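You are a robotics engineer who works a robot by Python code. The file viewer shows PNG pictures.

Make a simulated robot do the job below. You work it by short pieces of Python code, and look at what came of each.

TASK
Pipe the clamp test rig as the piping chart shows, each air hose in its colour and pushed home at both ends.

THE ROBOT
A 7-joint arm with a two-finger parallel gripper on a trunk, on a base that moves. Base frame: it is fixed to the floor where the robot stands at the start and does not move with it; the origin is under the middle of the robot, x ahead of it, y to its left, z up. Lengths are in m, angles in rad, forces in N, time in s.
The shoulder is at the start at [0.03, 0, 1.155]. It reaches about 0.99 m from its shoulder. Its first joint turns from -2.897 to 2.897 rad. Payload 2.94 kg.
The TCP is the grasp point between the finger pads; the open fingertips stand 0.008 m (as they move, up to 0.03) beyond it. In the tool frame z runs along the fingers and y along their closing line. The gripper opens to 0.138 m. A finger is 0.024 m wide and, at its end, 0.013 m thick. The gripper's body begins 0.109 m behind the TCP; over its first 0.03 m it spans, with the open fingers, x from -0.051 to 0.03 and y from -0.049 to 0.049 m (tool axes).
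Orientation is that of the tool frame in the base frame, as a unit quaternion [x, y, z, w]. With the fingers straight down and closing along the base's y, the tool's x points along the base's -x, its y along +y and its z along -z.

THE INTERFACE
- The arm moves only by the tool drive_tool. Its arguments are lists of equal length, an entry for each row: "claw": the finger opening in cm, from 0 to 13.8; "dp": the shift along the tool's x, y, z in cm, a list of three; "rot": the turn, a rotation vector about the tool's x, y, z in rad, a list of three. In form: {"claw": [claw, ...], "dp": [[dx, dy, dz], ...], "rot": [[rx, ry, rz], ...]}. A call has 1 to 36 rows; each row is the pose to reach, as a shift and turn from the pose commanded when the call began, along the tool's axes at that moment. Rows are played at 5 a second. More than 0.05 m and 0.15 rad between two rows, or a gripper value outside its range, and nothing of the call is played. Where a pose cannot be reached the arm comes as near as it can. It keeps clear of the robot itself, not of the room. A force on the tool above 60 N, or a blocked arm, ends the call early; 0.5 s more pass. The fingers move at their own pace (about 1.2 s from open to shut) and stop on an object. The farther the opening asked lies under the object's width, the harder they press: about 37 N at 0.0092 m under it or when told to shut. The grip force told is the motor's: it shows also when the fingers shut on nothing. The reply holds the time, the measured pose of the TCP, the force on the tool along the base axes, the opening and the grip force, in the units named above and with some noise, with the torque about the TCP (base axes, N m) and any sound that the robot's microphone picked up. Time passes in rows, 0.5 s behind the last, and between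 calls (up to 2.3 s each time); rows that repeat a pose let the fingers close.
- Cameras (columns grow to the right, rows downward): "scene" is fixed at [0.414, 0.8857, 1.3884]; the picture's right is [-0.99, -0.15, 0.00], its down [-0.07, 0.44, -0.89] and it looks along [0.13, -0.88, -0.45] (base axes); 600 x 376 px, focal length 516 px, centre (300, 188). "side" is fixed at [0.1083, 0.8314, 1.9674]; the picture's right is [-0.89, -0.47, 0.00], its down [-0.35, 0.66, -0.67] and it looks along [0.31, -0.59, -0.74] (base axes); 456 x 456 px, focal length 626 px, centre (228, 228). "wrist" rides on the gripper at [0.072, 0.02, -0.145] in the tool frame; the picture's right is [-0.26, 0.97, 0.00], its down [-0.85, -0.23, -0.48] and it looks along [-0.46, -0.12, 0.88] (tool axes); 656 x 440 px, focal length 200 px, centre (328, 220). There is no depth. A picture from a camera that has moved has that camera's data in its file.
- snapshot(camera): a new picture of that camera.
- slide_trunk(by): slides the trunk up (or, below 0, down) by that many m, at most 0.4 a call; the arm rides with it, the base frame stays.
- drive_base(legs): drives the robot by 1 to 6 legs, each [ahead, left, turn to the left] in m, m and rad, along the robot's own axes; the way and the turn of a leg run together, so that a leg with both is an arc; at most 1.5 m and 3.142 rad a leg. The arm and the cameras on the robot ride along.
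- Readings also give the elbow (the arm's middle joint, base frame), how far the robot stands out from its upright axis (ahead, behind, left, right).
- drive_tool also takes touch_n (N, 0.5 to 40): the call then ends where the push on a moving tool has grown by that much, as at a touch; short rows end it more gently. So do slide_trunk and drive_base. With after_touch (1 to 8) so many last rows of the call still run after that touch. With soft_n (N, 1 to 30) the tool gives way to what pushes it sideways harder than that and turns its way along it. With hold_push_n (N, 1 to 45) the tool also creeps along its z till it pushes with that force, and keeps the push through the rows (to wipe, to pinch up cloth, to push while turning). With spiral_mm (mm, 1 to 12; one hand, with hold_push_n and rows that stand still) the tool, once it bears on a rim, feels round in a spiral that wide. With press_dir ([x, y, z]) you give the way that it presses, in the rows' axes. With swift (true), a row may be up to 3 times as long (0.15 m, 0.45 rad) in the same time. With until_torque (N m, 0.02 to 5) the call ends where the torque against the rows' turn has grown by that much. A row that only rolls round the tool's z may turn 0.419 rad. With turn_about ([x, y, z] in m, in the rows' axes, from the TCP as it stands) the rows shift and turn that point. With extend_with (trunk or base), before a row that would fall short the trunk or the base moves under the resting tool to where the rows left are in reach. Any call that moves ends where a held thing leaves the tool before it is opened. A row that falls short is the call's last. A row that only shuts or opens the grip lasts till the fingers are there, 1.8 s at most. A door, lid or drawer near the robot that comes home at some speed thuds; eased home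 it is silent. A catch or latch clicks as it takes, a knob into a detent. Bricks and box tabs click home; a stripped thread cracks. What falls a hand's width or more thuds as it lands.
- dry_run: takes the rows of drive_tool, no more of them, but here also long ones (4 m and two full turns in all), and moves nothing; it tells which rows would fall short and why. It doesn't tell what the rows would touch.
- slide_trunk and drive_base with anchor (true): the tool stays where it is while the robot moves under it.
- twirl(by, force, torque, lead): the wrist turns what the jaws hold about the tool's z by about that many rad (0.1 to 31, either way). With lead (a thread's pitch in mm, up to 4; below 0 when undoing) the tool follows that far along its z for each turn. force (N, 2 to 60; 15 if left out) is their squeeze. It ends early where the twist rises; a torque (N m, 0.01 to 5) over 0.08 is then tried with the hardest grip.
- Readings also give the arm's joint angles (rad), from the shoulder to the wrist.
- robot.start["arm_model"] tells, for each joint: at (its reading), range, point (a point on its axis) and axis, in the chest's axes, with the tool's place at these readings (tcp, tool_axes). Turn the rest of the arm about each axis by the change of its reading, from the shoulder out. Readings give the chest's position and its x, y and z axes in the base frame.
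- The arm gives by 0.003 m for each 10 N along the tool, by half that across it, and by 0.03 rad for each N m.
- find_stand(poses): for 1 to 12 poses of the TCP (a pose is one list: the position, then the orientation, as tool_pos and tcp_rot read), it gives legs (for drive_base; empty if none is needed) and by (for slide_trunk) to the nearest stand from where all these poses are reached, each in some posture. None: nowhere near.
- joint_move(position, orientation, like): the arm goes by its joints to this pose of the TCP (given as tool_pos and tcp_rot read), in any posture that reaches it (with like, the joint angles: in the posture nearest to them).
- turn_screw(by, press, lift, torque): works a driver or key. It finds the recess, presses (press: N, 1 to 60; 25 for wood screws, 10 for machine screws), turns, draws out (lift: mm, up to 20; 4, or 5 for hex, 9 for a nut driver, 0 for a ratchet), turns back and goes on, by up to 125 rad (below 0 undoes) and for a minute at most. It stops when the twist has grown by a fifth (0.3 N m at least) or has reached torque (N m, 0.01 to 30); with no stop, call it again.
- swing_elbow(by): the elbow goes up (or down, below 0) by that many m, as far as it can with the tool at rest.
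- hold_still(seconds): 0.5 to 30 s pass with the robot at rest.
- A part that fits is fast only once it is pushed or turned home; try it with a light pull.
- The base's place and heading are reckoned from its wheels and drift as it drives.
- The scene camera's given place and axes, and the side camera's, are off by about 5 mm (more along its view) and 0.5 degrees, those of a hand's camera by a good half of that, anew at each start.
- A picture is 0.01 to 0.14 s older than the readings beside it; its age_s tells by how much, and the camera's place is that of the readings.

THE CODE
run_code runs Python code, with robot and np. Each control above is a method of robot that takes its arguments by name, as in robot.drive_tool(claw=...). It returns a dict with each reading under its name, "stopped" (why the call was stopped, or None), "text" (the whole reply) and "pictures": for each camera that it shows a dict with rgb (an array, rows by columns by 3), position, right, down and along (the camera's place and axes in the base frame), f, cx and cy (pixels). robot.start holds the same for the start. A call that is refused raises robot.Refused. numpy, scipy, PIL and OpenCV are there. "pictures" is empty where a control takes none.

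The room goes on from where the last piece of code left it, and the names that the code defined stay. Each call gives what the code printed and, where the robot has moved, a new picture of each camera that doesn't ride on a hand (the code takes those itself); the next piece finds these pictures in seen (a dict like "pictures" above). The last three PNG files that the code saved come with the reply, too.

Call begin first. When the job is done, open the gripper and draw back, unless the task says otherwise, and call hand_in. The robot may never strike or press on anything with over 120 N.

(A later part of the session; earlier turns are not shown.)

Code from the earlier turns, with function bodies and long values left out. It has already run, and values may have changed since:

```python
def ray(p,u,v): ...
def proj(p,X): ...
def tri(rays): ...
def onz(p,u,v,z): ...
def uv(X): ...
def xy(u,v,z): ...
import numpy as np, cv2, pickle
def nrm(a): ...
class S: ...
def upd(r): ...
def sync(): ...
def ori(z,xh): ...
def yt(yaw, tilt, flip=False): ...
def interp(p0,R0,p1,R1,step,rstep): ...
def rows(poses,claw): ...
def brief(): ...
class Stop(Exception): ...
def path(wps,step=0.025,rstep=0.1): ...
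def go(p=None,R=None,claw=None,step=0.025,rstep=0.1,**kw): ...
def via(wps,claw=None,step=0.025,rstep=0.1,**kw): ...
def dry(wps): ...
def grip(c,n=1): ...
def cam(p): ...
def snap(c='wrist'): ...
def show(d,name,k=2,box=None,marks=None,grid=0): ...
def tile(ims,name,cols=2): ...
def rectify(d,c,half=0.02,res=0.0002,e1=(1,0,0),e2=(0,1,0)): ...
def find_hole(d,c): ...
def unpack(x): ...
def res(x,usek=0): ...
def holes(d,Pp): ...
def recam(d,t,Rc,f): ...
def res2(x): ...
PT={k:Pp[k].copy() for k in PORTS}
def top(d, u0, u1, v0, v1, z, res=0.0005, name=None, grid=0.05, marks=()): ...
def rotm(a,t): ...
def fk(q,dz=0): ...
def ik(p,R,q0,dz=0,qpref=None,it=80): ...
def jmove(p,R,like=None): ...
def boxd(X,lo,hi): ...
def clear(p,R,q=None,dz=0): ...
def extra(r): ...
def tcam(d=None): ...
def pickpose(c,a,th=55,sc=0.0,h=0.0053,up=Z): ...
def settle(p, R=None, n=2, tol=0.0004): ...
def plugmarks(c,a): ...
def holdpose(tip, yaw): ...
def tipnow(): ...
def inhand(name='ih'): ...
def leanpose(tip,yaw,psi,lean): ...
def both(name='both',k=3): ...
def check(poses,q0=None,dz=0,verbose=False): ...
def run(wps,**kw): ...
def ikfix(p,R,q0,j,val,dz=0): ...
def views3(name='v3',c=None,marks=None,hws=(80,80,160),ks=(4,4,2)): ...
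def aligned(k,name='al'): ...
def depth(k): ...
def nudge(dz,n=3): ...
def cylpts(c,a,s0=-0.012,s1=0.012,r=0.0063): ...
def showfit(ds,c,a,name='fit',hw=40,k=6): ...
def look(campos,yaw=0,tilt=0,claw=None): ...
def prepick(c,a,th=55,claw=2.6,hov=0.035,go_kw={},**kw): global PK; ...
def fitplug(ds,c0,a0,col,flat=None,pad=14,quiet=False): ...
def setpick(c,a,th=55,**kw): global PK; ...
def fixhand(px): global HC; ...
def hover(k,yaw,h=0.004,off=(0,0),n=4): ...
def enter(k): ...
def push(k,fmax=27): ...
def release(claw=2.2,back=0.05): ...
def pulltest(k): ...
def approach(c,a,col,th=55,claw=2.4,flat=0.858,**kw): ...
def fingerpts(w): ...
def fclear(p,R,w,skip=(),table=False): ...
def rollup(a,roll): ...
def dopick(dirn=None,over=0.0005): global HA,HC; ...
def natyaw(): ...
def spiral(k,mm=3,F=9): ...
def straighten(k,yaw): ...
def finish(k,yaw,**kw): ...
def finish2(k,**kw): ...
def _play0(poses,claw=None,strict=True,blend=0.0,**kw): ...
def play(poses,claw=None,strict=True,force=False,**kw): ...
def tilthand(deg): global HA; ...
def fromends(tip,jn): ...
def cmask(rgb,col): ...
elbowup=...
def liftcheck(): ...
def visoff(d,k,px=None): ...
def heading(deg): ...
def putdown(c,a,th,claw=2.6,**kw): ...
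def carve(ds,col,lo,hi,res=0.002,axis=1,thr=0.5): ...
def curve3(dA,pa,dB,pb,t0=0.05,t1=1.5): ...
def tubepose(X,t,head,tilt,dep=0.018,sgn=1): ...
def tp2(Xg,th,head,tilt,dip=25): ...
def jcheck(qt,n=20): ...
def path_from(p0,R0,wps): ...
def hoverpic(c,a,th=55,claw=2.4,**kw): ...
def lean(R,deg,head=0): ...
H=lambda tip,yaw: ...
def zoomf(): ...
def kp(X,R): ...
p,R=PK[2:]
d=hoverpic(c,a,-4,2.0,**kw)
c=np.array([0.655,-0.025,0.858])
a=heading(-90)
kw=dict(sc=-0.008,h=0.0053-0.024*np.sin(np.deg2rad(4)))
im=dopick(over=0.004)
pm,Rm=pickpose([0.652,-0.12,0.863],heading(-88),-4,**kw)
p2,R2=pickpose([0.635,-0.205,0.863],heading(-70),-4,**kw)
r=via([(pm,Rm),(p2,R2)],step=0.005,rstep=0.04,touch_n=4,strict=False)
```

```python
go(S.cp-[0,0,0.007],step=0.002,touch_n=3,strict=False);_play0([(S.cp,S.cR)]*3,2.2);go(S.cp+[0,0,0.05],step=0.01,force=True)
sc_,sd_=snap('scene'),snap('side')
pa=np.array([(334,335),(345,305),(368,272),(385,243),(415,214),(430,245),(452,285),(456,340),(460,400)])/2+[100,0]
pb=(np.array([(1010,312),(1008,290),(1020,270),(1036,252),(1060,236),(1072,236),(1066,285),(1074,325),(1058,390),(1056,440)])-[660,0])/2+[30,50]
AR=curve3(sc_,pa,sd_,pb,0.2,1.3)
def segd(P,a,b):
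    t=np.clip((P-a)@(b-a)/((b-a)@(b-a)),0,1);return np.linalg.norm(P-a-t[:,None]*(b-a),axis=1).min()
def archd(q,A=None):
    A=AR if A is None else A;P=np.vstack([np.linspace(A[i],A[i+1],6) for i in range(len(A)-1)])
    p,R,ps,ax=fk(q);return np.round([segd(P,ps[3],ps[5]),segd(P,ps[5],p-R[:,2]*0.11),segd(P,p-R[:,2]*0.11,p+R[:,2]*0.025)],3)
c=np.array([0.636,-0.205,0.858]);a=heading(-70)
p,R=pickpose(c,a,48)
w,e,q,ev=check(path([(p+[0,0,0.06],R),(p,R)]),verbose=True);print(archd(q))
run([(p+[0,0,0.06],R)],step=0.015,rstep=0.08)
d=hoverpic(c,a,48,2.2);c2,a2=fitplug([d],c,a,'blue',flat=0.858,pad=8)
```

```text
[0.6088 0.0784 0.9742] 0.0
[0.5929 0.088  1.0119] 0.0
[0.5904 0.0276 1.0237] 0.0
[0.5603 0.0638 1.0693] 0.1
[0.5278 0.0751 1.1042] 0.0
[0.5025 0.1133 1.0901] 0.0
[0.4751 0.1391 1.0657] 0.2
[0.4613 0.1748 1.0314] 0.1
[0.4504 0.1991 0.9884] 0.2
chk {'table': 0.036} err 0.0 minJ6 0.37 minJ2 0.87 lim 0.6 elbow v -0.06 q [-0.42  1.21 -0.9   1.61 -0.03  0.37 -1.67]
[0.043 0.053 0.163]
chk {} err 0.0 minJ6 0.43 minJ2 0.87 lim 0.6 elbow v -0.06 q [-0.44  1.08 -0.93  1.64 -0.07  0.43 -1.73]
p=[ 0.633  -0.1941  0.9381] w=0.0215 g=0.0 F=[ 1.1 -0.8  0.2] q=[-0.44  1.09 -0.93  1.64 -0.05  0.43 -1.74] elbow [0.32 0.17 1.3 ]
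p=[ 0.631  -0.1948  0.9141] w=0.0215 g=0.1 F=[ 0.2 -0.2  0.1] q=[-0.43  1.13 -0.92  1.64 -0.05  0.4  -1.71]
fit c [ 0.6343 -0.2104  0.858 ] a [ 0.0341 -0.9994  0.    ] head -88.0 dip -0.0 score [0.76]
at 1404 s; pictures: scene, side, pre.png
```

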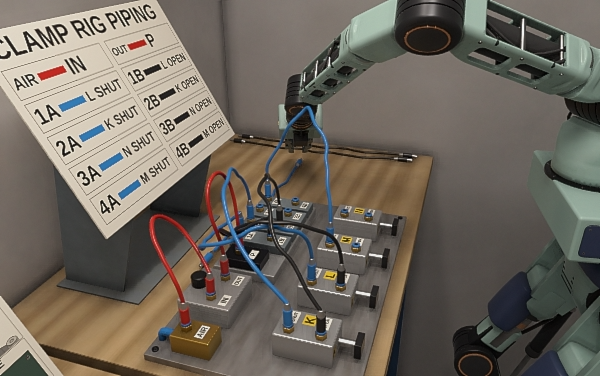

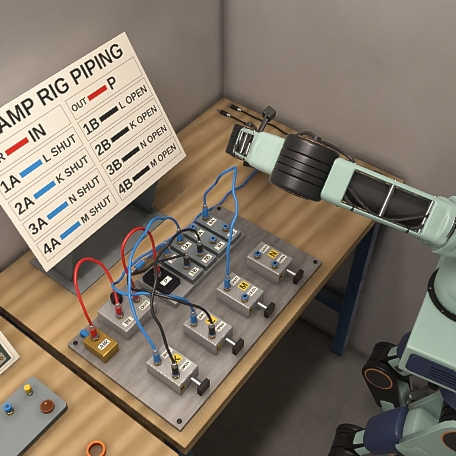

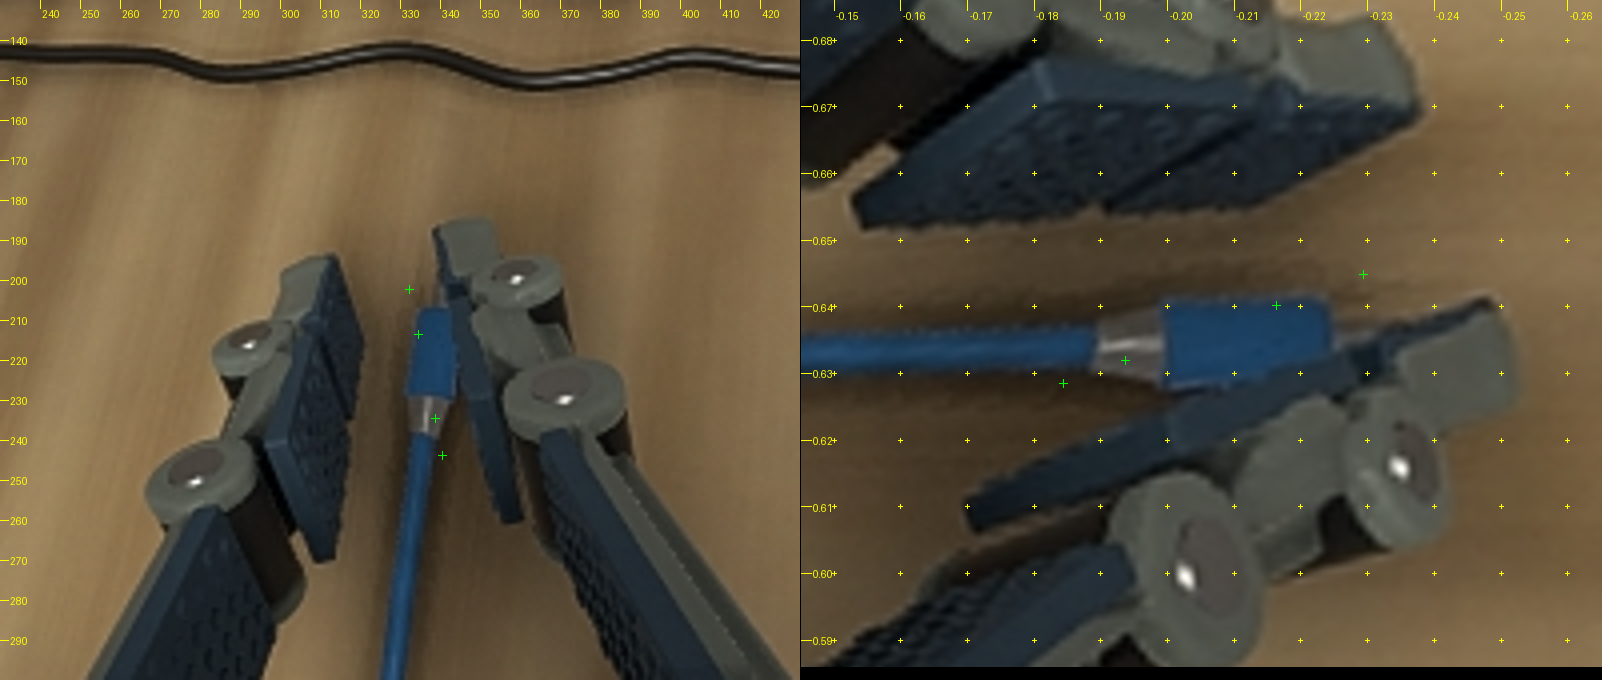

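```python
AR[2]=(AR[1]+AR[3])/2
c=np.array([0.6345,-0.2115,0.858]);a=heading(-85)
for th in (45,48):
    p,R=pickpose(c,a,th)
    w,e,q,ev=check(path([(p+[0,0,0.035],R),(p,R)]),verbose=True);print(archd(q))
    q,e=ik(p,R,q,0,np.array([0.1,1.0,-0.2,1.5,-0.6,0.6,-1.0]));print(np.round(q,2),archd(q),{k:round(float(v),3) for k,v in clear(p,R,q,0).items() if v<0.08})
```

```text
chk {'chart': 0.037, 'table': 0.039} err 0.0 minJ6 0.51 minJ2 1.15 lim 0.81 elbow v 0.14 q [-0.32  1.25 -0.88  1.37  0.05  0.7  -1.59]
[0.042 0.093 0.204]
[-0.01  1.05 -0.31  1.37 -0.74  0.82 -1.1 ] [0.077 0.093 0.204] {'chart': 0.037, 'table': 0.039}
chk {'chart': 0.028, 'table': 0.036} err 0.0 minJ6 0.51 minJ2 1.16 lim 0.77 elbow v 0.16 q [-0.36  1.29 -0.91  1.37  0.05  0.7  -1.55]
[0.026 0.084 0.2  ]
[-0.05  1.08 -0.34  1.37 -0.76  0.84 -1.05] [0.062 0.084 0.2  ] {'chart': 0.028, 'table': 0.036, 'rig': 0.078}
at 1404 s; pictures: none, as the robot has not moved
```

```python
p,R=pickpose(c,a,46)
go(S.cp+[0,0,0.02],step=0.01)
elbowup(p+[0,0,0.06],R,np.array([0.2,1.0,-0.1,1.4,-0.8,0.8,-1.0]))
w,e,q,ev=check(path([(p+[0,0,0.035],R),(p,R)]),verbose=True);print(archd(q))
d=hoverpic(c,a,46,2.2);c2,a2=fitplug([d],c,a,'blue',flat=0.858,pad=8)
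```

```text
elbowup [ 0.09  0.92 -0.14  1.4  -0.89  0.95 -1.08] 0.0 {'table': 0.049}
p=[ 0.6344 -0.2027  0.9385] w=0.0215 g=0.1 F=[ 0.5 -0.3  0.8] q=[ 0.09  0.92 -0.15  1.4  -0.88  0.95 -1.09] [0.34 0.02 1.34]
chk {'chart': 0.034, 'table': 0.038} err 0.0 minJ6 0.89 minJ2 0.97 lim 1.02 elbow v 0.02 q [ 0.07  1.04 -0.17  1.38 -0.9   0.89 -1.01]
[0.076 0.09  0.203]
p=[ 0.6341 -0.2012  0.9148] w=0.0215 g=0.1 F=[ 0.5  0.6 -0.2] q=[ 0.08  0.97 -0.16  1.4  -0.89  0.92 -1.05]
fit c [ 0.636  -0.2111  0.858 ] a [ 0.0335 -0.9994  0.    ] head -88.1 dip -0.0 score [0.79]
at 1408 s; pictures: scene, side, pre.png
```

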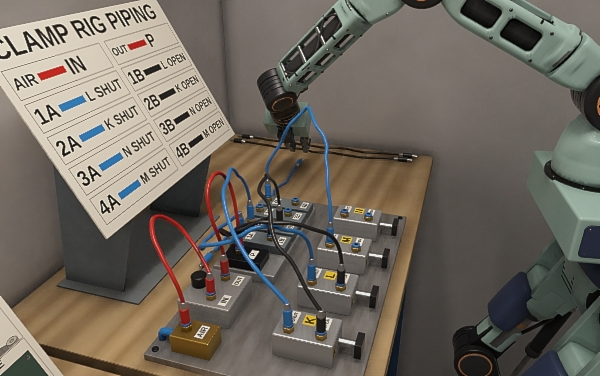

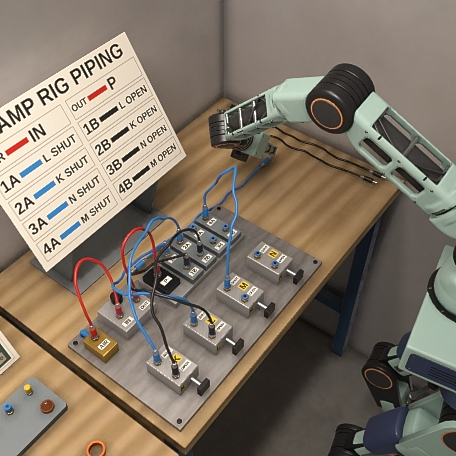

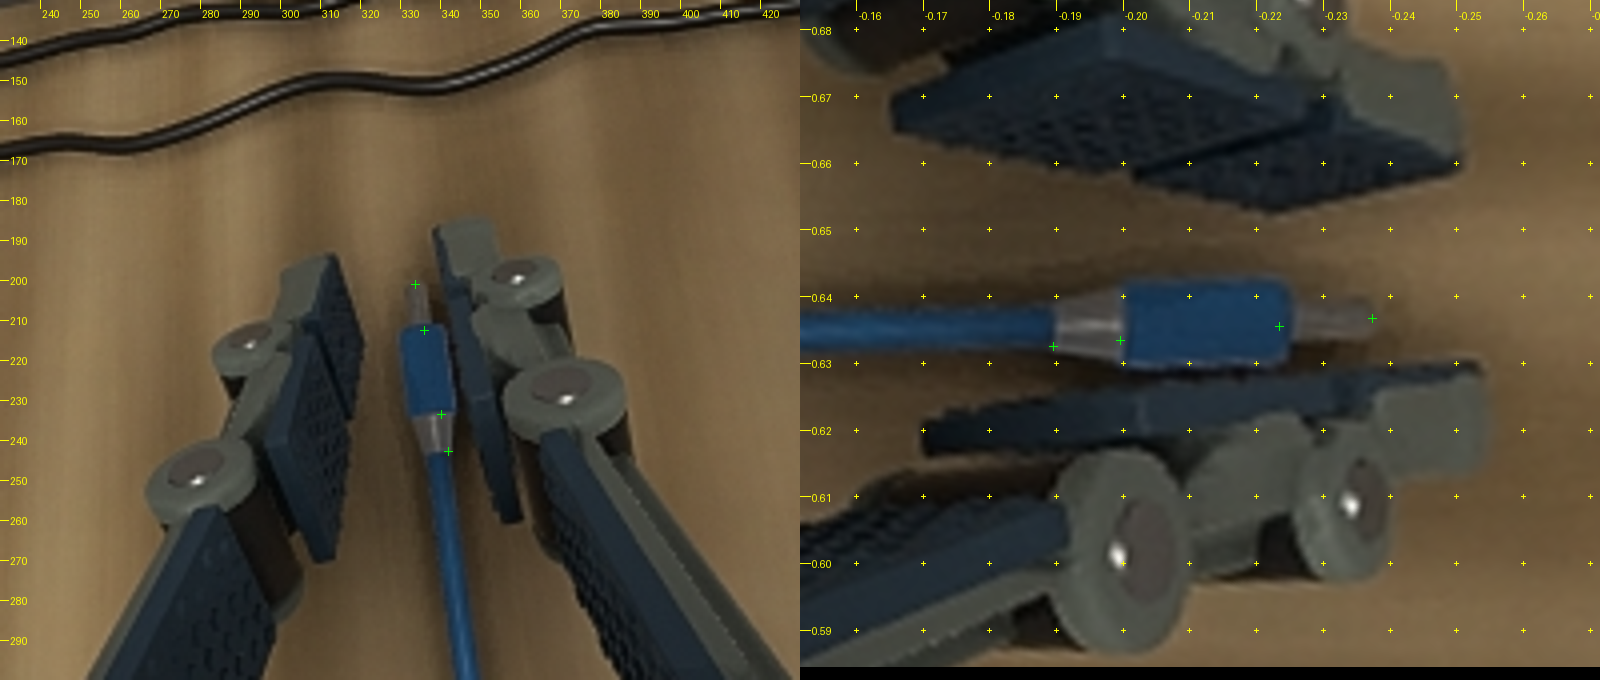

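```python
setpick(np.array([0.636,-0.212,0.858]),heading(-87),46)
im=dopick(over=0.004); liftcheck(); print(brief())
ims=[im,inhand(None)]
wps=[((0.64,-0.22,0.96),yt(92,-40)),((0.64,-0.24,1.08),yt(90,-22)),((0.62,-0.25,1.18),lean(yt(85,-12),10)),((0.59,-0.24,1.27),lean(yt(75,-8),15))]
check(path(wps),verbose=True)
r=via(wps,step=0.005,rstep=0.03,touch_n=4,strict=False);print(brief(),r['stopped'])
ims.append(inhand(None));tile(ims,'ih',3);both('b1',2)
```

```text
down [ 0.0008 -0.0004 -0.    ]
p=[ 0.6362 -0.2024  0.8789] w=0.0131 g=36.4 F=[-0.   0.1  0.1] q=[ 0.07  1.06 -0.17  1.33 -0.88  0.92 -1.01]
in hand [-0.0085  0.0008  0.0214] [0.69   0.0042 0.7238]
p=[ 0.6351 -0.2018  0.8899] w=0.0131 g=36.5 F=[-0.2  1.2  0.3] q=[ 0.08  1.04 -0.17  1.34 -0.87  0.94 -1.02]
chk {'chart': 0.049} err 0.0 minJ6 0.95 minJ2 0.49 lim 0.56 elbow v -0.09 q [ 0.67  0.49  0.2   0.95 -0.15  1.45 -1.64]
p=[ 0.5879 -0.2388  1.2706] w=0.0131 g=36.8 F=[-1.1 -0.5 -1.4] q=[ 0.65  0.48  0.18  0.96 -0.14  1.45 -1.64] None
at 1434 s; pictures: scene, side, ih.png, b1.png
```

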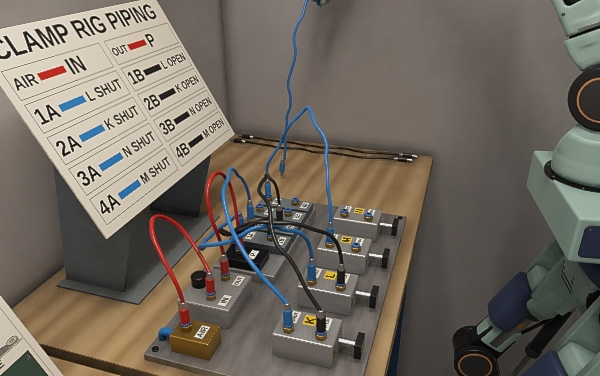

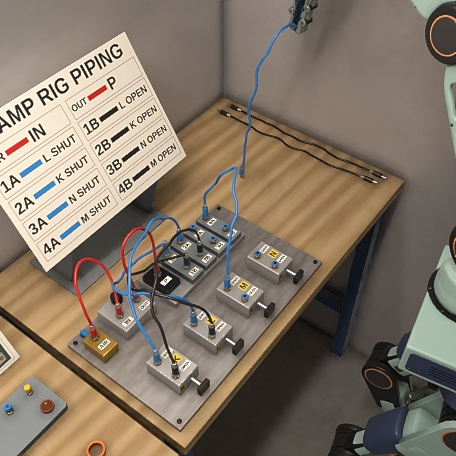

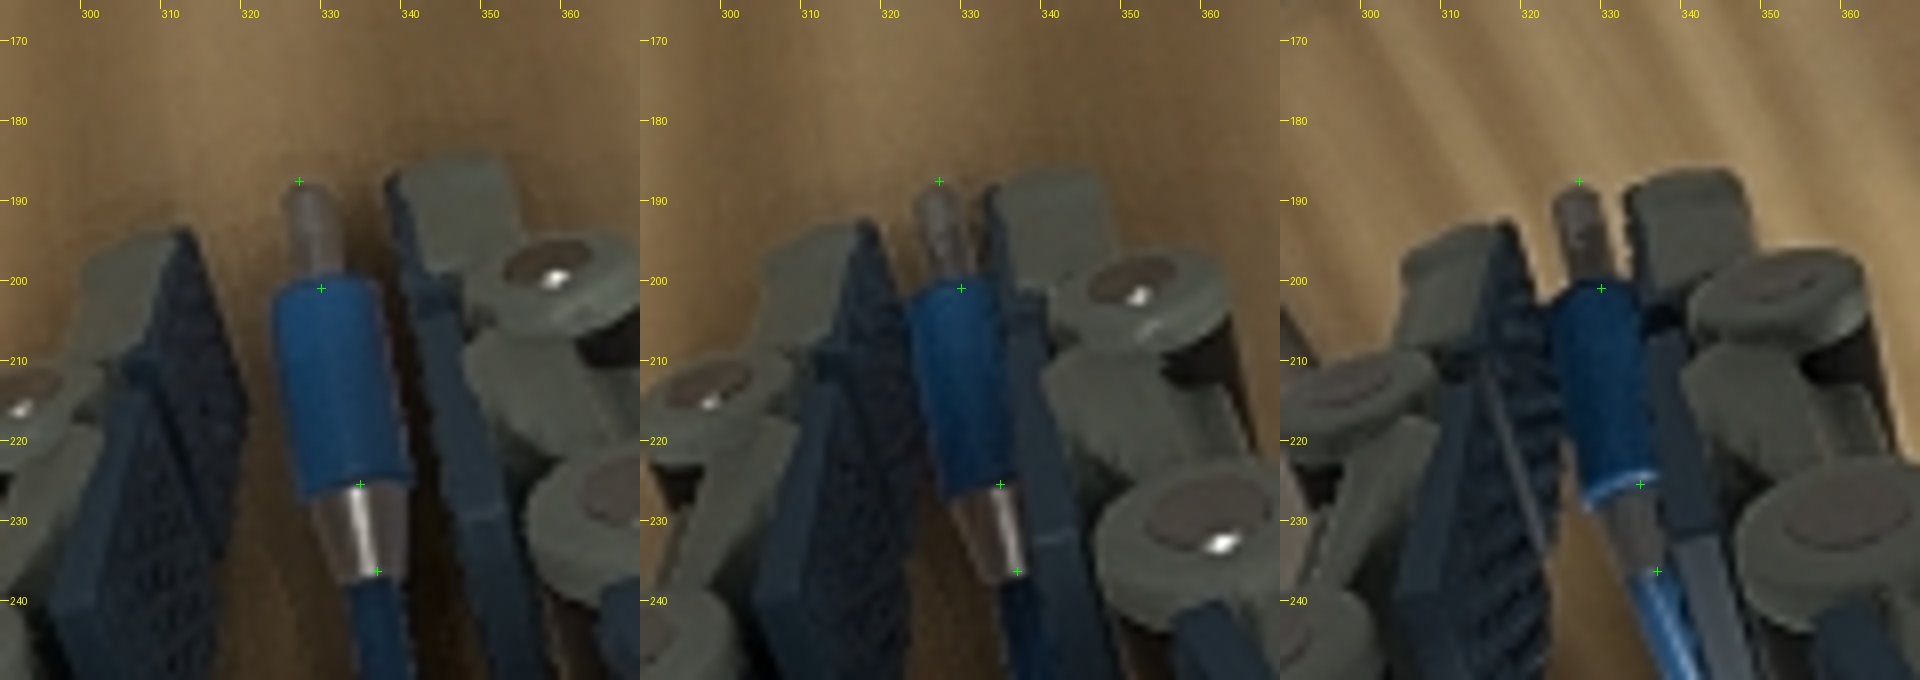

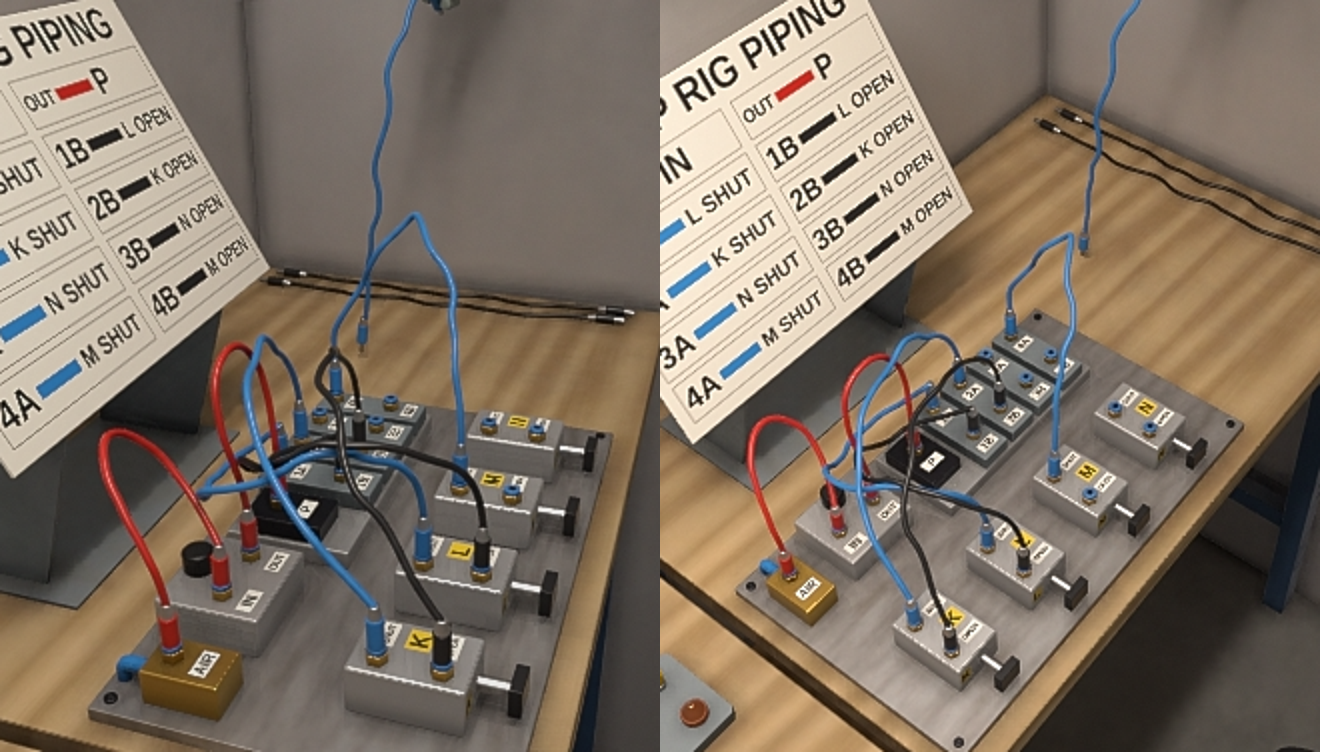

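```python
fixhand((327.0,188.2))
wps=[((0.57,-0.21,1.30),lean(yt(40,0),12)),((0.58,-0.16,1.30),yt(-5,12)),((0.60,-0.12,1.29),yt(-45,14))]
run(wps,step=0.012,rstep=0.06);upd(robot.hold_still(seconds=2))
ds=views3('v3',np.array([0.68,-0.2,0.92]),hws=(80,80,160),ks=(4,4,2))
```

```text
HC [-0.0088 -0.      0.0211]
chk {} err 0.0 minJ6 1.48 minJ2 0.43 lim 0.41 elbow v -0.08 q [ 0.25  0.46 -0.12  0.93 -0.08  1.55  0.59]
p=[ 0.5987 -0.1204  1.2901] w=0.0131 g=37.2 F=[-0.1  0.2 -0.9] q=[ 0.24  0.46 -0.13  0.94 -0.08  1.54  0.59] elbow [ 0.22 -0.01  1.46]
at 1447 s; pictures: scene, side, v3.png
```

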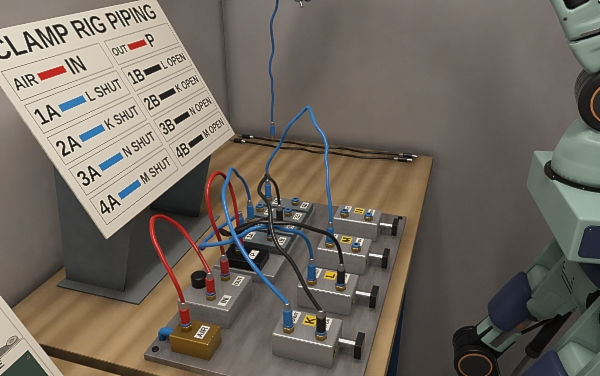

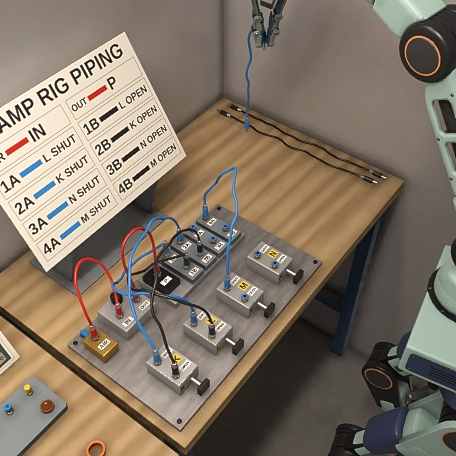

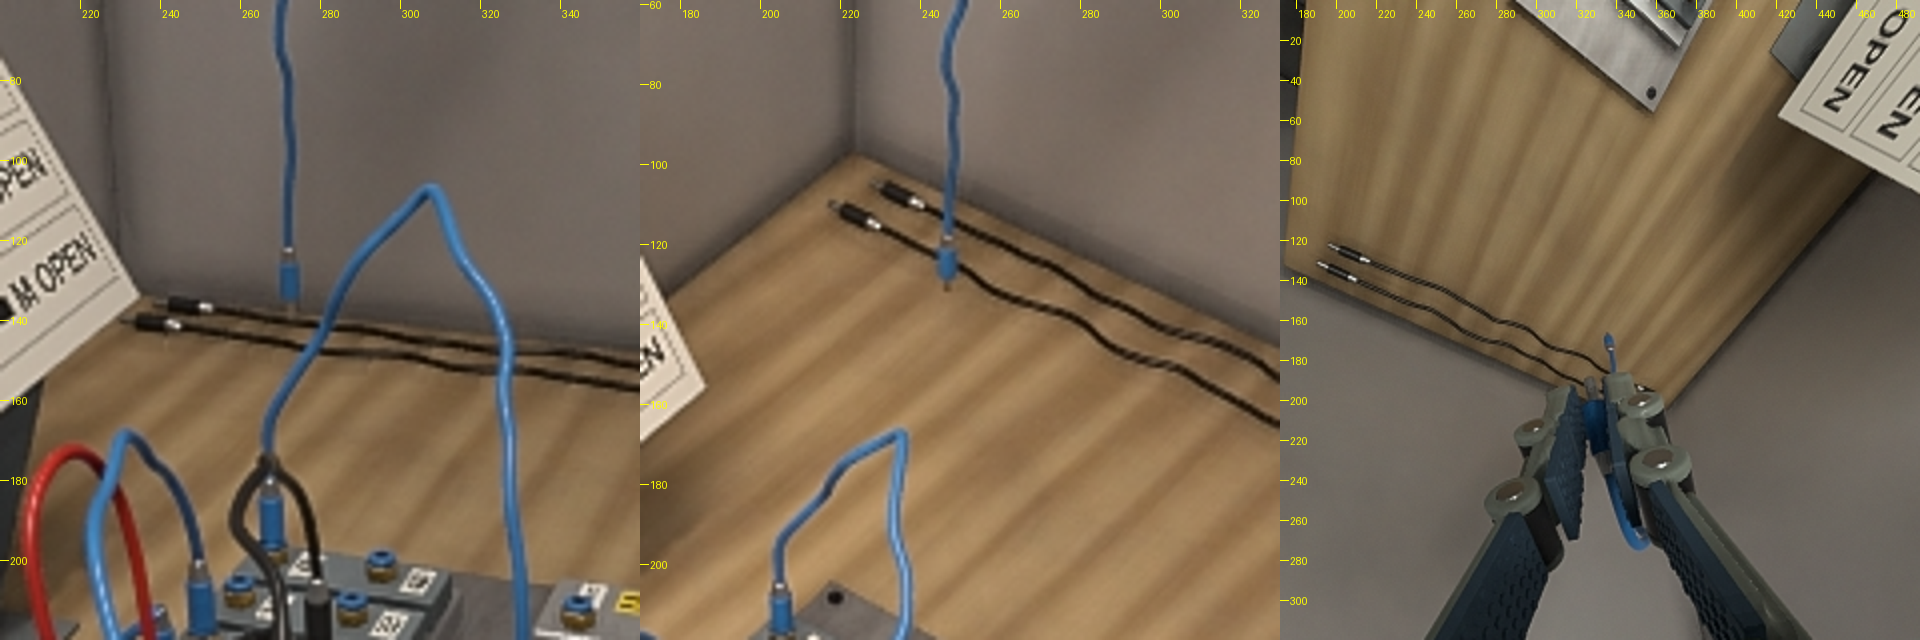

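```python
X,e=tri([ray(ds[0],272.7,138.5),ray(ds[1],246.7,132)]);print(X,e)
yaw=-42
pe,Re=holdpose(PT['NS']+[0,0,0.004],yaw);print(fclear(pe,Re,0.022,skip=('NS',)))
p0=S.cp+[0.0,0.0,-(X[2]-0.8515)+0.003]
wps=[(p0,yt(-45,14)),((0.55,-0.065,1.20),yt(-46,16)),((0.49,0.0,1.13),yt(-47,22)),H((0.445,0.065,1.02),yaw),H(PT['NS']+[0,0,0.03],yaw)]
for i in range(1,len(wps)+1):
    w,e,q,ev=check(path(wps[:i]),verbose=True);print(archd(q))
w,e,q,ev=check(path(wps+[(pe,Re)]),verbose=True);print(archd(q))
```

```text
[ 0.7109 -0.2276  0.9101] [0.00016094769778157266, 0.00016094769778116514]
(0.0189, 'NO', 0.9277)
chk {} err 0.0 minJ6 1.37 minJ2 0.42 lim 0.53 elbow v -0.01 q [ 0.23  0.42 -0.12  1.15 -0.09  1.37  0.62]
[0.413 0.3   0.237]
chk {} err 0.0 minJ6 1.18 minJ2 0.24 lim 0.53 elbow v -0.01 q [ 0.1   0.24 -0.12  1.52 -0.18  1.18  0.8 ]
[0.369 0.234 0.164]
chk {} err 0.0 minJ6 0.93 minJ2 0.09 lim 0.53 elbow v -0.01 q [-0.07  0.09 -0.06  1.94 -0.39  0.93  1.2 ]
[0.298 0.151 0.087]
chk {} err 0.0 minJ6 0.82 minJ2 0.05 lim 0.23 elbow v -0.01 q [-0.39  0.13  0.11  2.33 -1.1   0.88  2.22]
[0.271 0.124 0.075]
chk {} err 0.0 minJ6 0.82 minJ2 0.05 lim 0.23 elbow v -0.01 q [-0.46  0.37  0.12  2.31 -1.24  0.86  2.5 ]
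[0.233 0.093 0.07 ]
chk {'rig': 0.049} err 0.0 minJ6 0.82 minJ2 0.05 lim 0.23 elbow v -0.01 q [-0.47  0.44  0.11  2.31 -1.31  0.84  2.6 ]
[0.218 0.088 0.074]
at 1447 s; pictures: none, as the robot has not moved
```

```python
elbowup(S.cp.copy(),S.cR.copy(),np.array([-0.4,0.6,-0.9,0.95,0.3,1.5,0.6]))
w,e,q,ev=check(path(wps+[(pe,Re)]),verbose=True);print(archd(q))
run(wps[:1],step=0.01)
r=via(wps[1:],step=0.008,rstep=0.04,touch_n=4,strict=False);print(brief(),r['stopped'])
if not r['stopped']:
    hover('NS',yaw);d=aligned('NS');e=visoff(d,'NS')
both('b1',2)
```

```text
elbowup [-0.14  0.57 -0.89  0.94  0.35  1.57  0.37] 0.0 {}
p=[ 0.5979 -0.1193  1.289 ] w=0.0131 g=36.9 F=[ 0.1 -0.1 -0.5] q=[-0.12  0.56 -0.84  0.92  0.32  1.58  0.39] [0.24 0.04 1.44]
chk {'rig': 0.049} err 0.0 minJ6 0.42 minJ2 0.1 lim 0.23 elbow v 0.04 q [-1.32  0.63 -0.86  2.31 -0.79  0.42  2.21]
[0.218 0.088 0.074]
chk {} err 0.0 minJ6 1.39 minJ2 0.53 lim 0.5 elbow v 0.04 q [-0.19  0.53 -0.85  1.15  0.3   1.39  0.39]
p=[ 0.5983 -0.1192  1.2332] w=0.0131 g=36.5 F=[-0.9  0.1 -1. ] q=[-0.19  0.52 -0.84  1.15  0.29  1.39  0.39] elbow [0.23 0.05 1.45]
p=[0.4328 0.1112 0.9816] w=0.0131 g=37.2 F=[-0.9  0.1 -0.6] q=[-1.34  0.54 -0.89  2.3  -0.78  0.5   2.14] None
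hover tip-port [0.  0.1 3.5] mm axis [-0.1  0.3] F=[-0.3  0.4 -0.8]
hole contrast 52.8
vis offset mm [-1.2 -1.4]
at 1469 s; pictures: scene, side, al.png, b1.png
```

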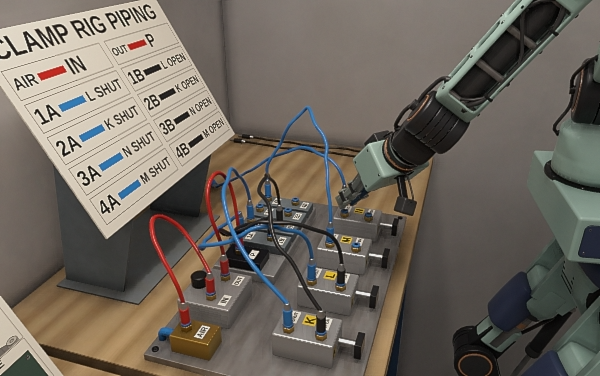

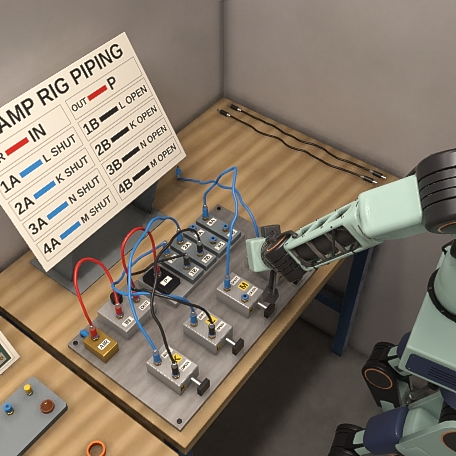

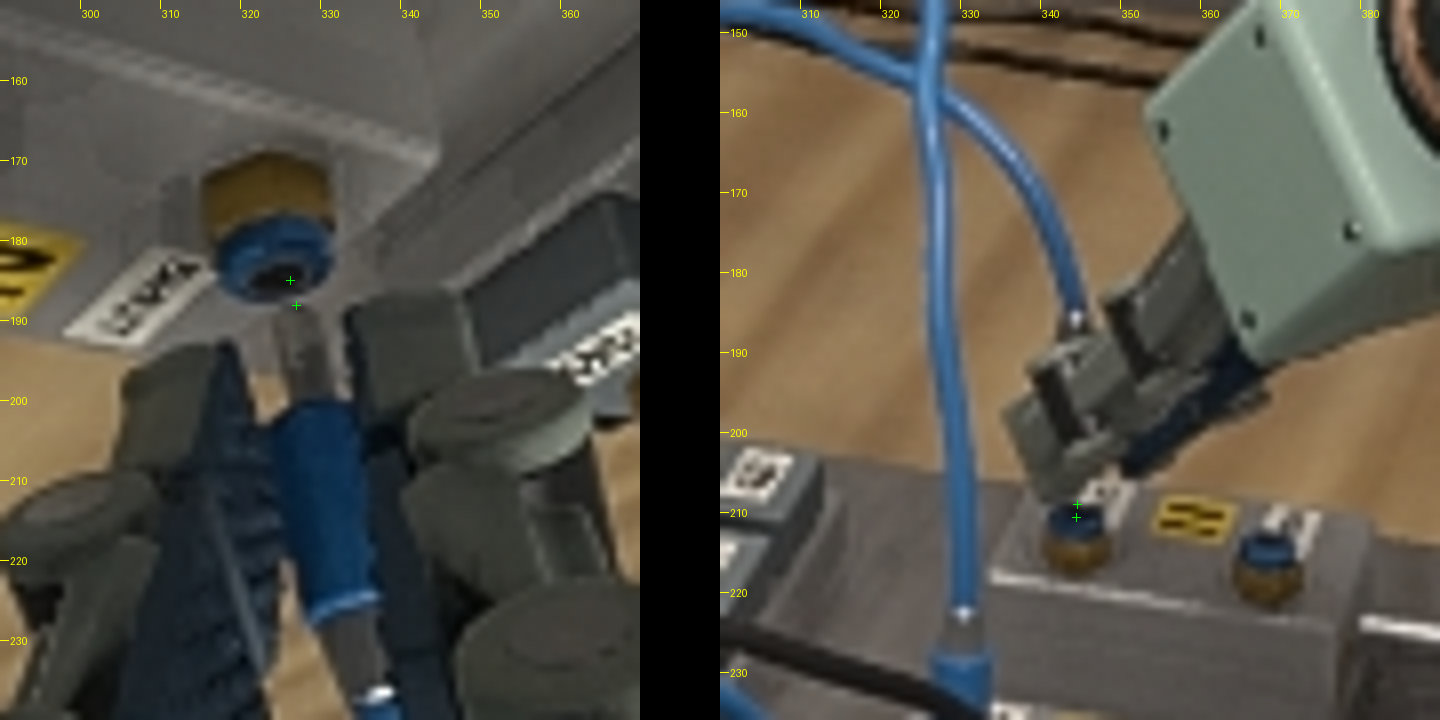

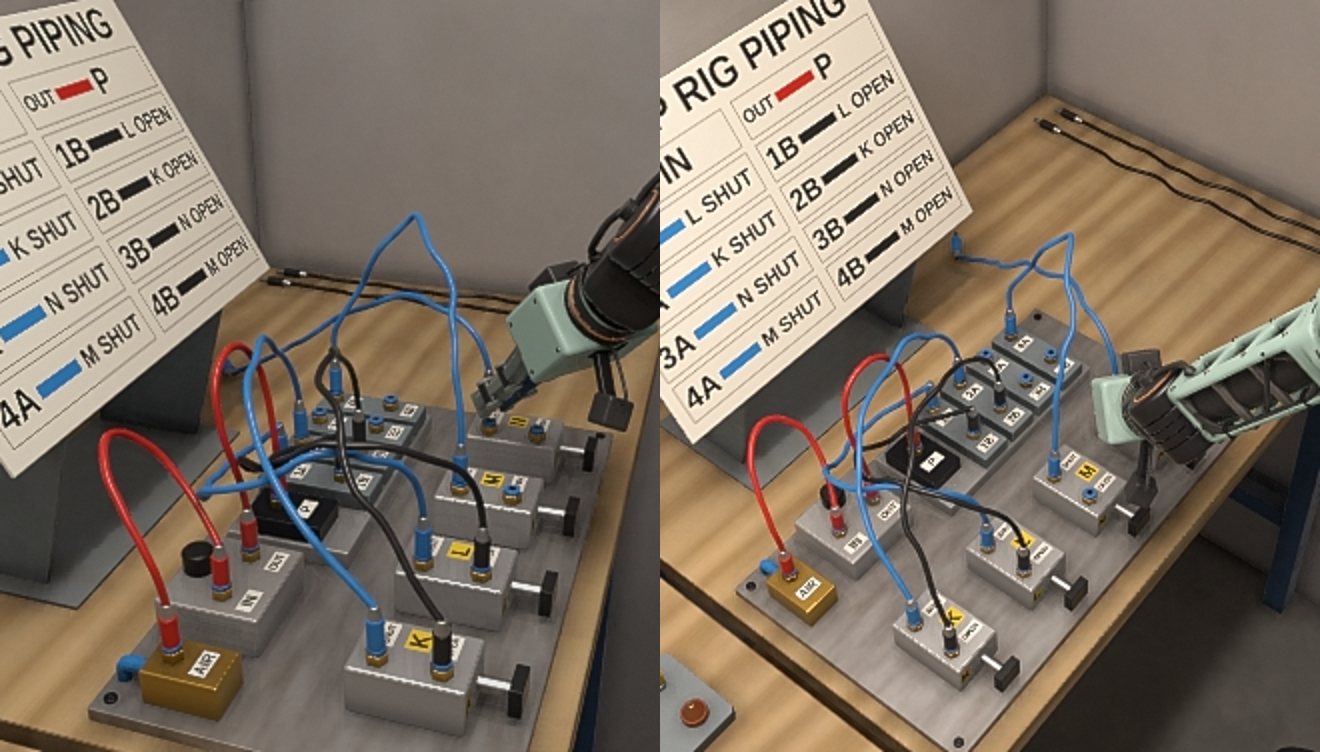

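```python
hover('NS',yaw,off=(-0.0011,-0.0009))
ok=finish('NS',yaw); print(ok,brief())
d=snap();show(d,'lk',3,(200,80,460,300))
```

```text
hover tip-port [-1.3 -1.3  5.4] mm axis [0.5 0. ] F=[ 0.1 -0.2  0. ]
enter tip-port [-1.  -1.4 -2.6] mm axis [0.5 0. ] F=[0.1 1.5 0. ]
ON RIM
spiral tip-port [ 0.9  0.1 -9.9] mm axis [ 1.9 -1.2] F=[ 0.1  0.2 -0.1] the tool went since the first touch: [0.0001, 0.0013, -0.0081] | stopped in row 3: it sank and bears again, or is held from two sides; the commanded pose is now the measured one stopped in row 3: it sank and bears again, or is held from two sides; the commanded pose is now the measured one
straight tip-port [-0.3 -0.2 -9.9] mm axis [-0.4 -0.4] F=[-1.8 -0.8  0.7]
   tip-port [  0.1   0.2 -14.1] mm axis [ 0.2 -0.7] F=[-3.6  0.8 12.4] heard: snap
bottom tip-port [  0.3   0.3 -15.7] mm axis [ 0.5 -1.1] F=[-4.   0.4 22.1] SNAP
pull [-4.6, -0.25, -3.26] moved -0.1 
reseat tip-port [  0.1   0.5 -15.9] mm axis [ 0.5 -0.7] F=[-3.1  0.3 22.4] 
NS done
True p=[0.4044 0.1363 0.9686] w=0.0214 g=0.0 F=[-0.1 -0.2  0.1] q=[-1.43  0.57 -0.87  2.31 -0.72  0.53  2.19]
at 1488 s; pictures: scene, side, lk.png
```

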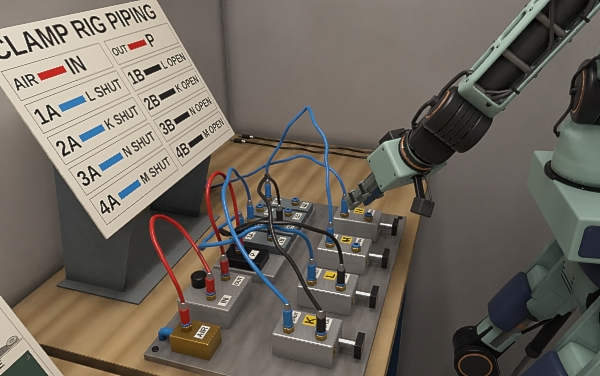

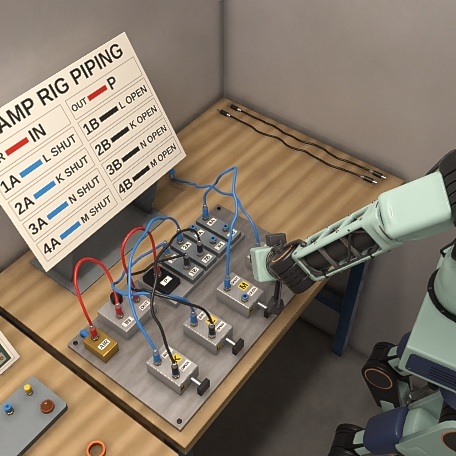

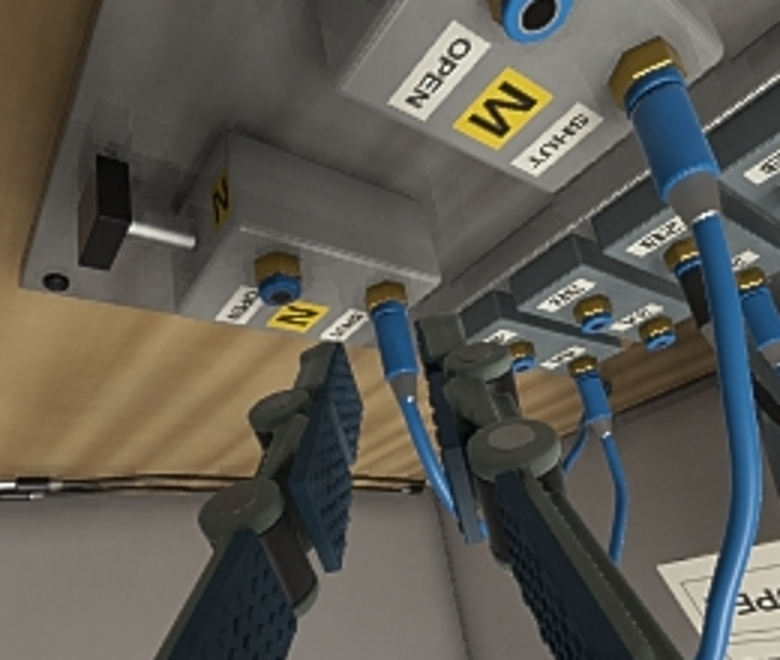

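```python
wps=[((0.39,0.14,1.05),yt(-45,40)),((0.43,0.0,1.13),yt(-50,15)),((0.53,-0.14,1.10),yt(-20,5))]
w,e,q,ev=check(path(wps),verbose=True)
run(wps,step=0.02,rstep=0.08)
d1=look((0.58,-0.13,1.16),20,0);print(brief())
d2=look((0.58,-0.20,1.02),50,30);print(brief())
tile([show(d1,None,1),top(d1,0.55,0.9,-0.2,0.15,0.858,0.0006),show(d2,None,1),top(d2,0.55,0.9,-0.2,0.15,0.858,0.0006)],'lk')
```

```text
chk {} err 0.0 minJ6 0.61 minJ2 -0.09 lim 0.26 elbow v -0.02 q [-0.23  0.51 -0.92  1.6   0.45  1.16 -0.27]
chk {} err 0.0 minJ6 0.61 minJ2 -0.09 lim 0.26 elbow v -0.02 q [-0.23  0.51 -0.92  1.6   0.45  1.16 -0.27]
p=[ 0.5322 -0.143   1.1   ] w=0.0214 g=0.0 F=[0.9 0.  0.3] q=[-0.19  0.51 -0.89  1.58  0.44  1.17 -0.26] elbow [0.22 0.05 1.45]
p=[ 0.6507 -0.1228  1.0197] w=0.0214 g=0.0 F=[ 0.1 -0.2  0. ] q=[ 0.07  0.91 -0.61  1.04  0.48  1.32 -0.8 ]
p=[ 0.676  -0.1139  0.9327] w=0.0214 g=0.0 F=[-0.9  0.1 -0.1] q=[ 0.42  0.89 -0.2   1.33  0.85  0.93 -1.78]
at 1499 s; pictures: scene, side, lk.png
```

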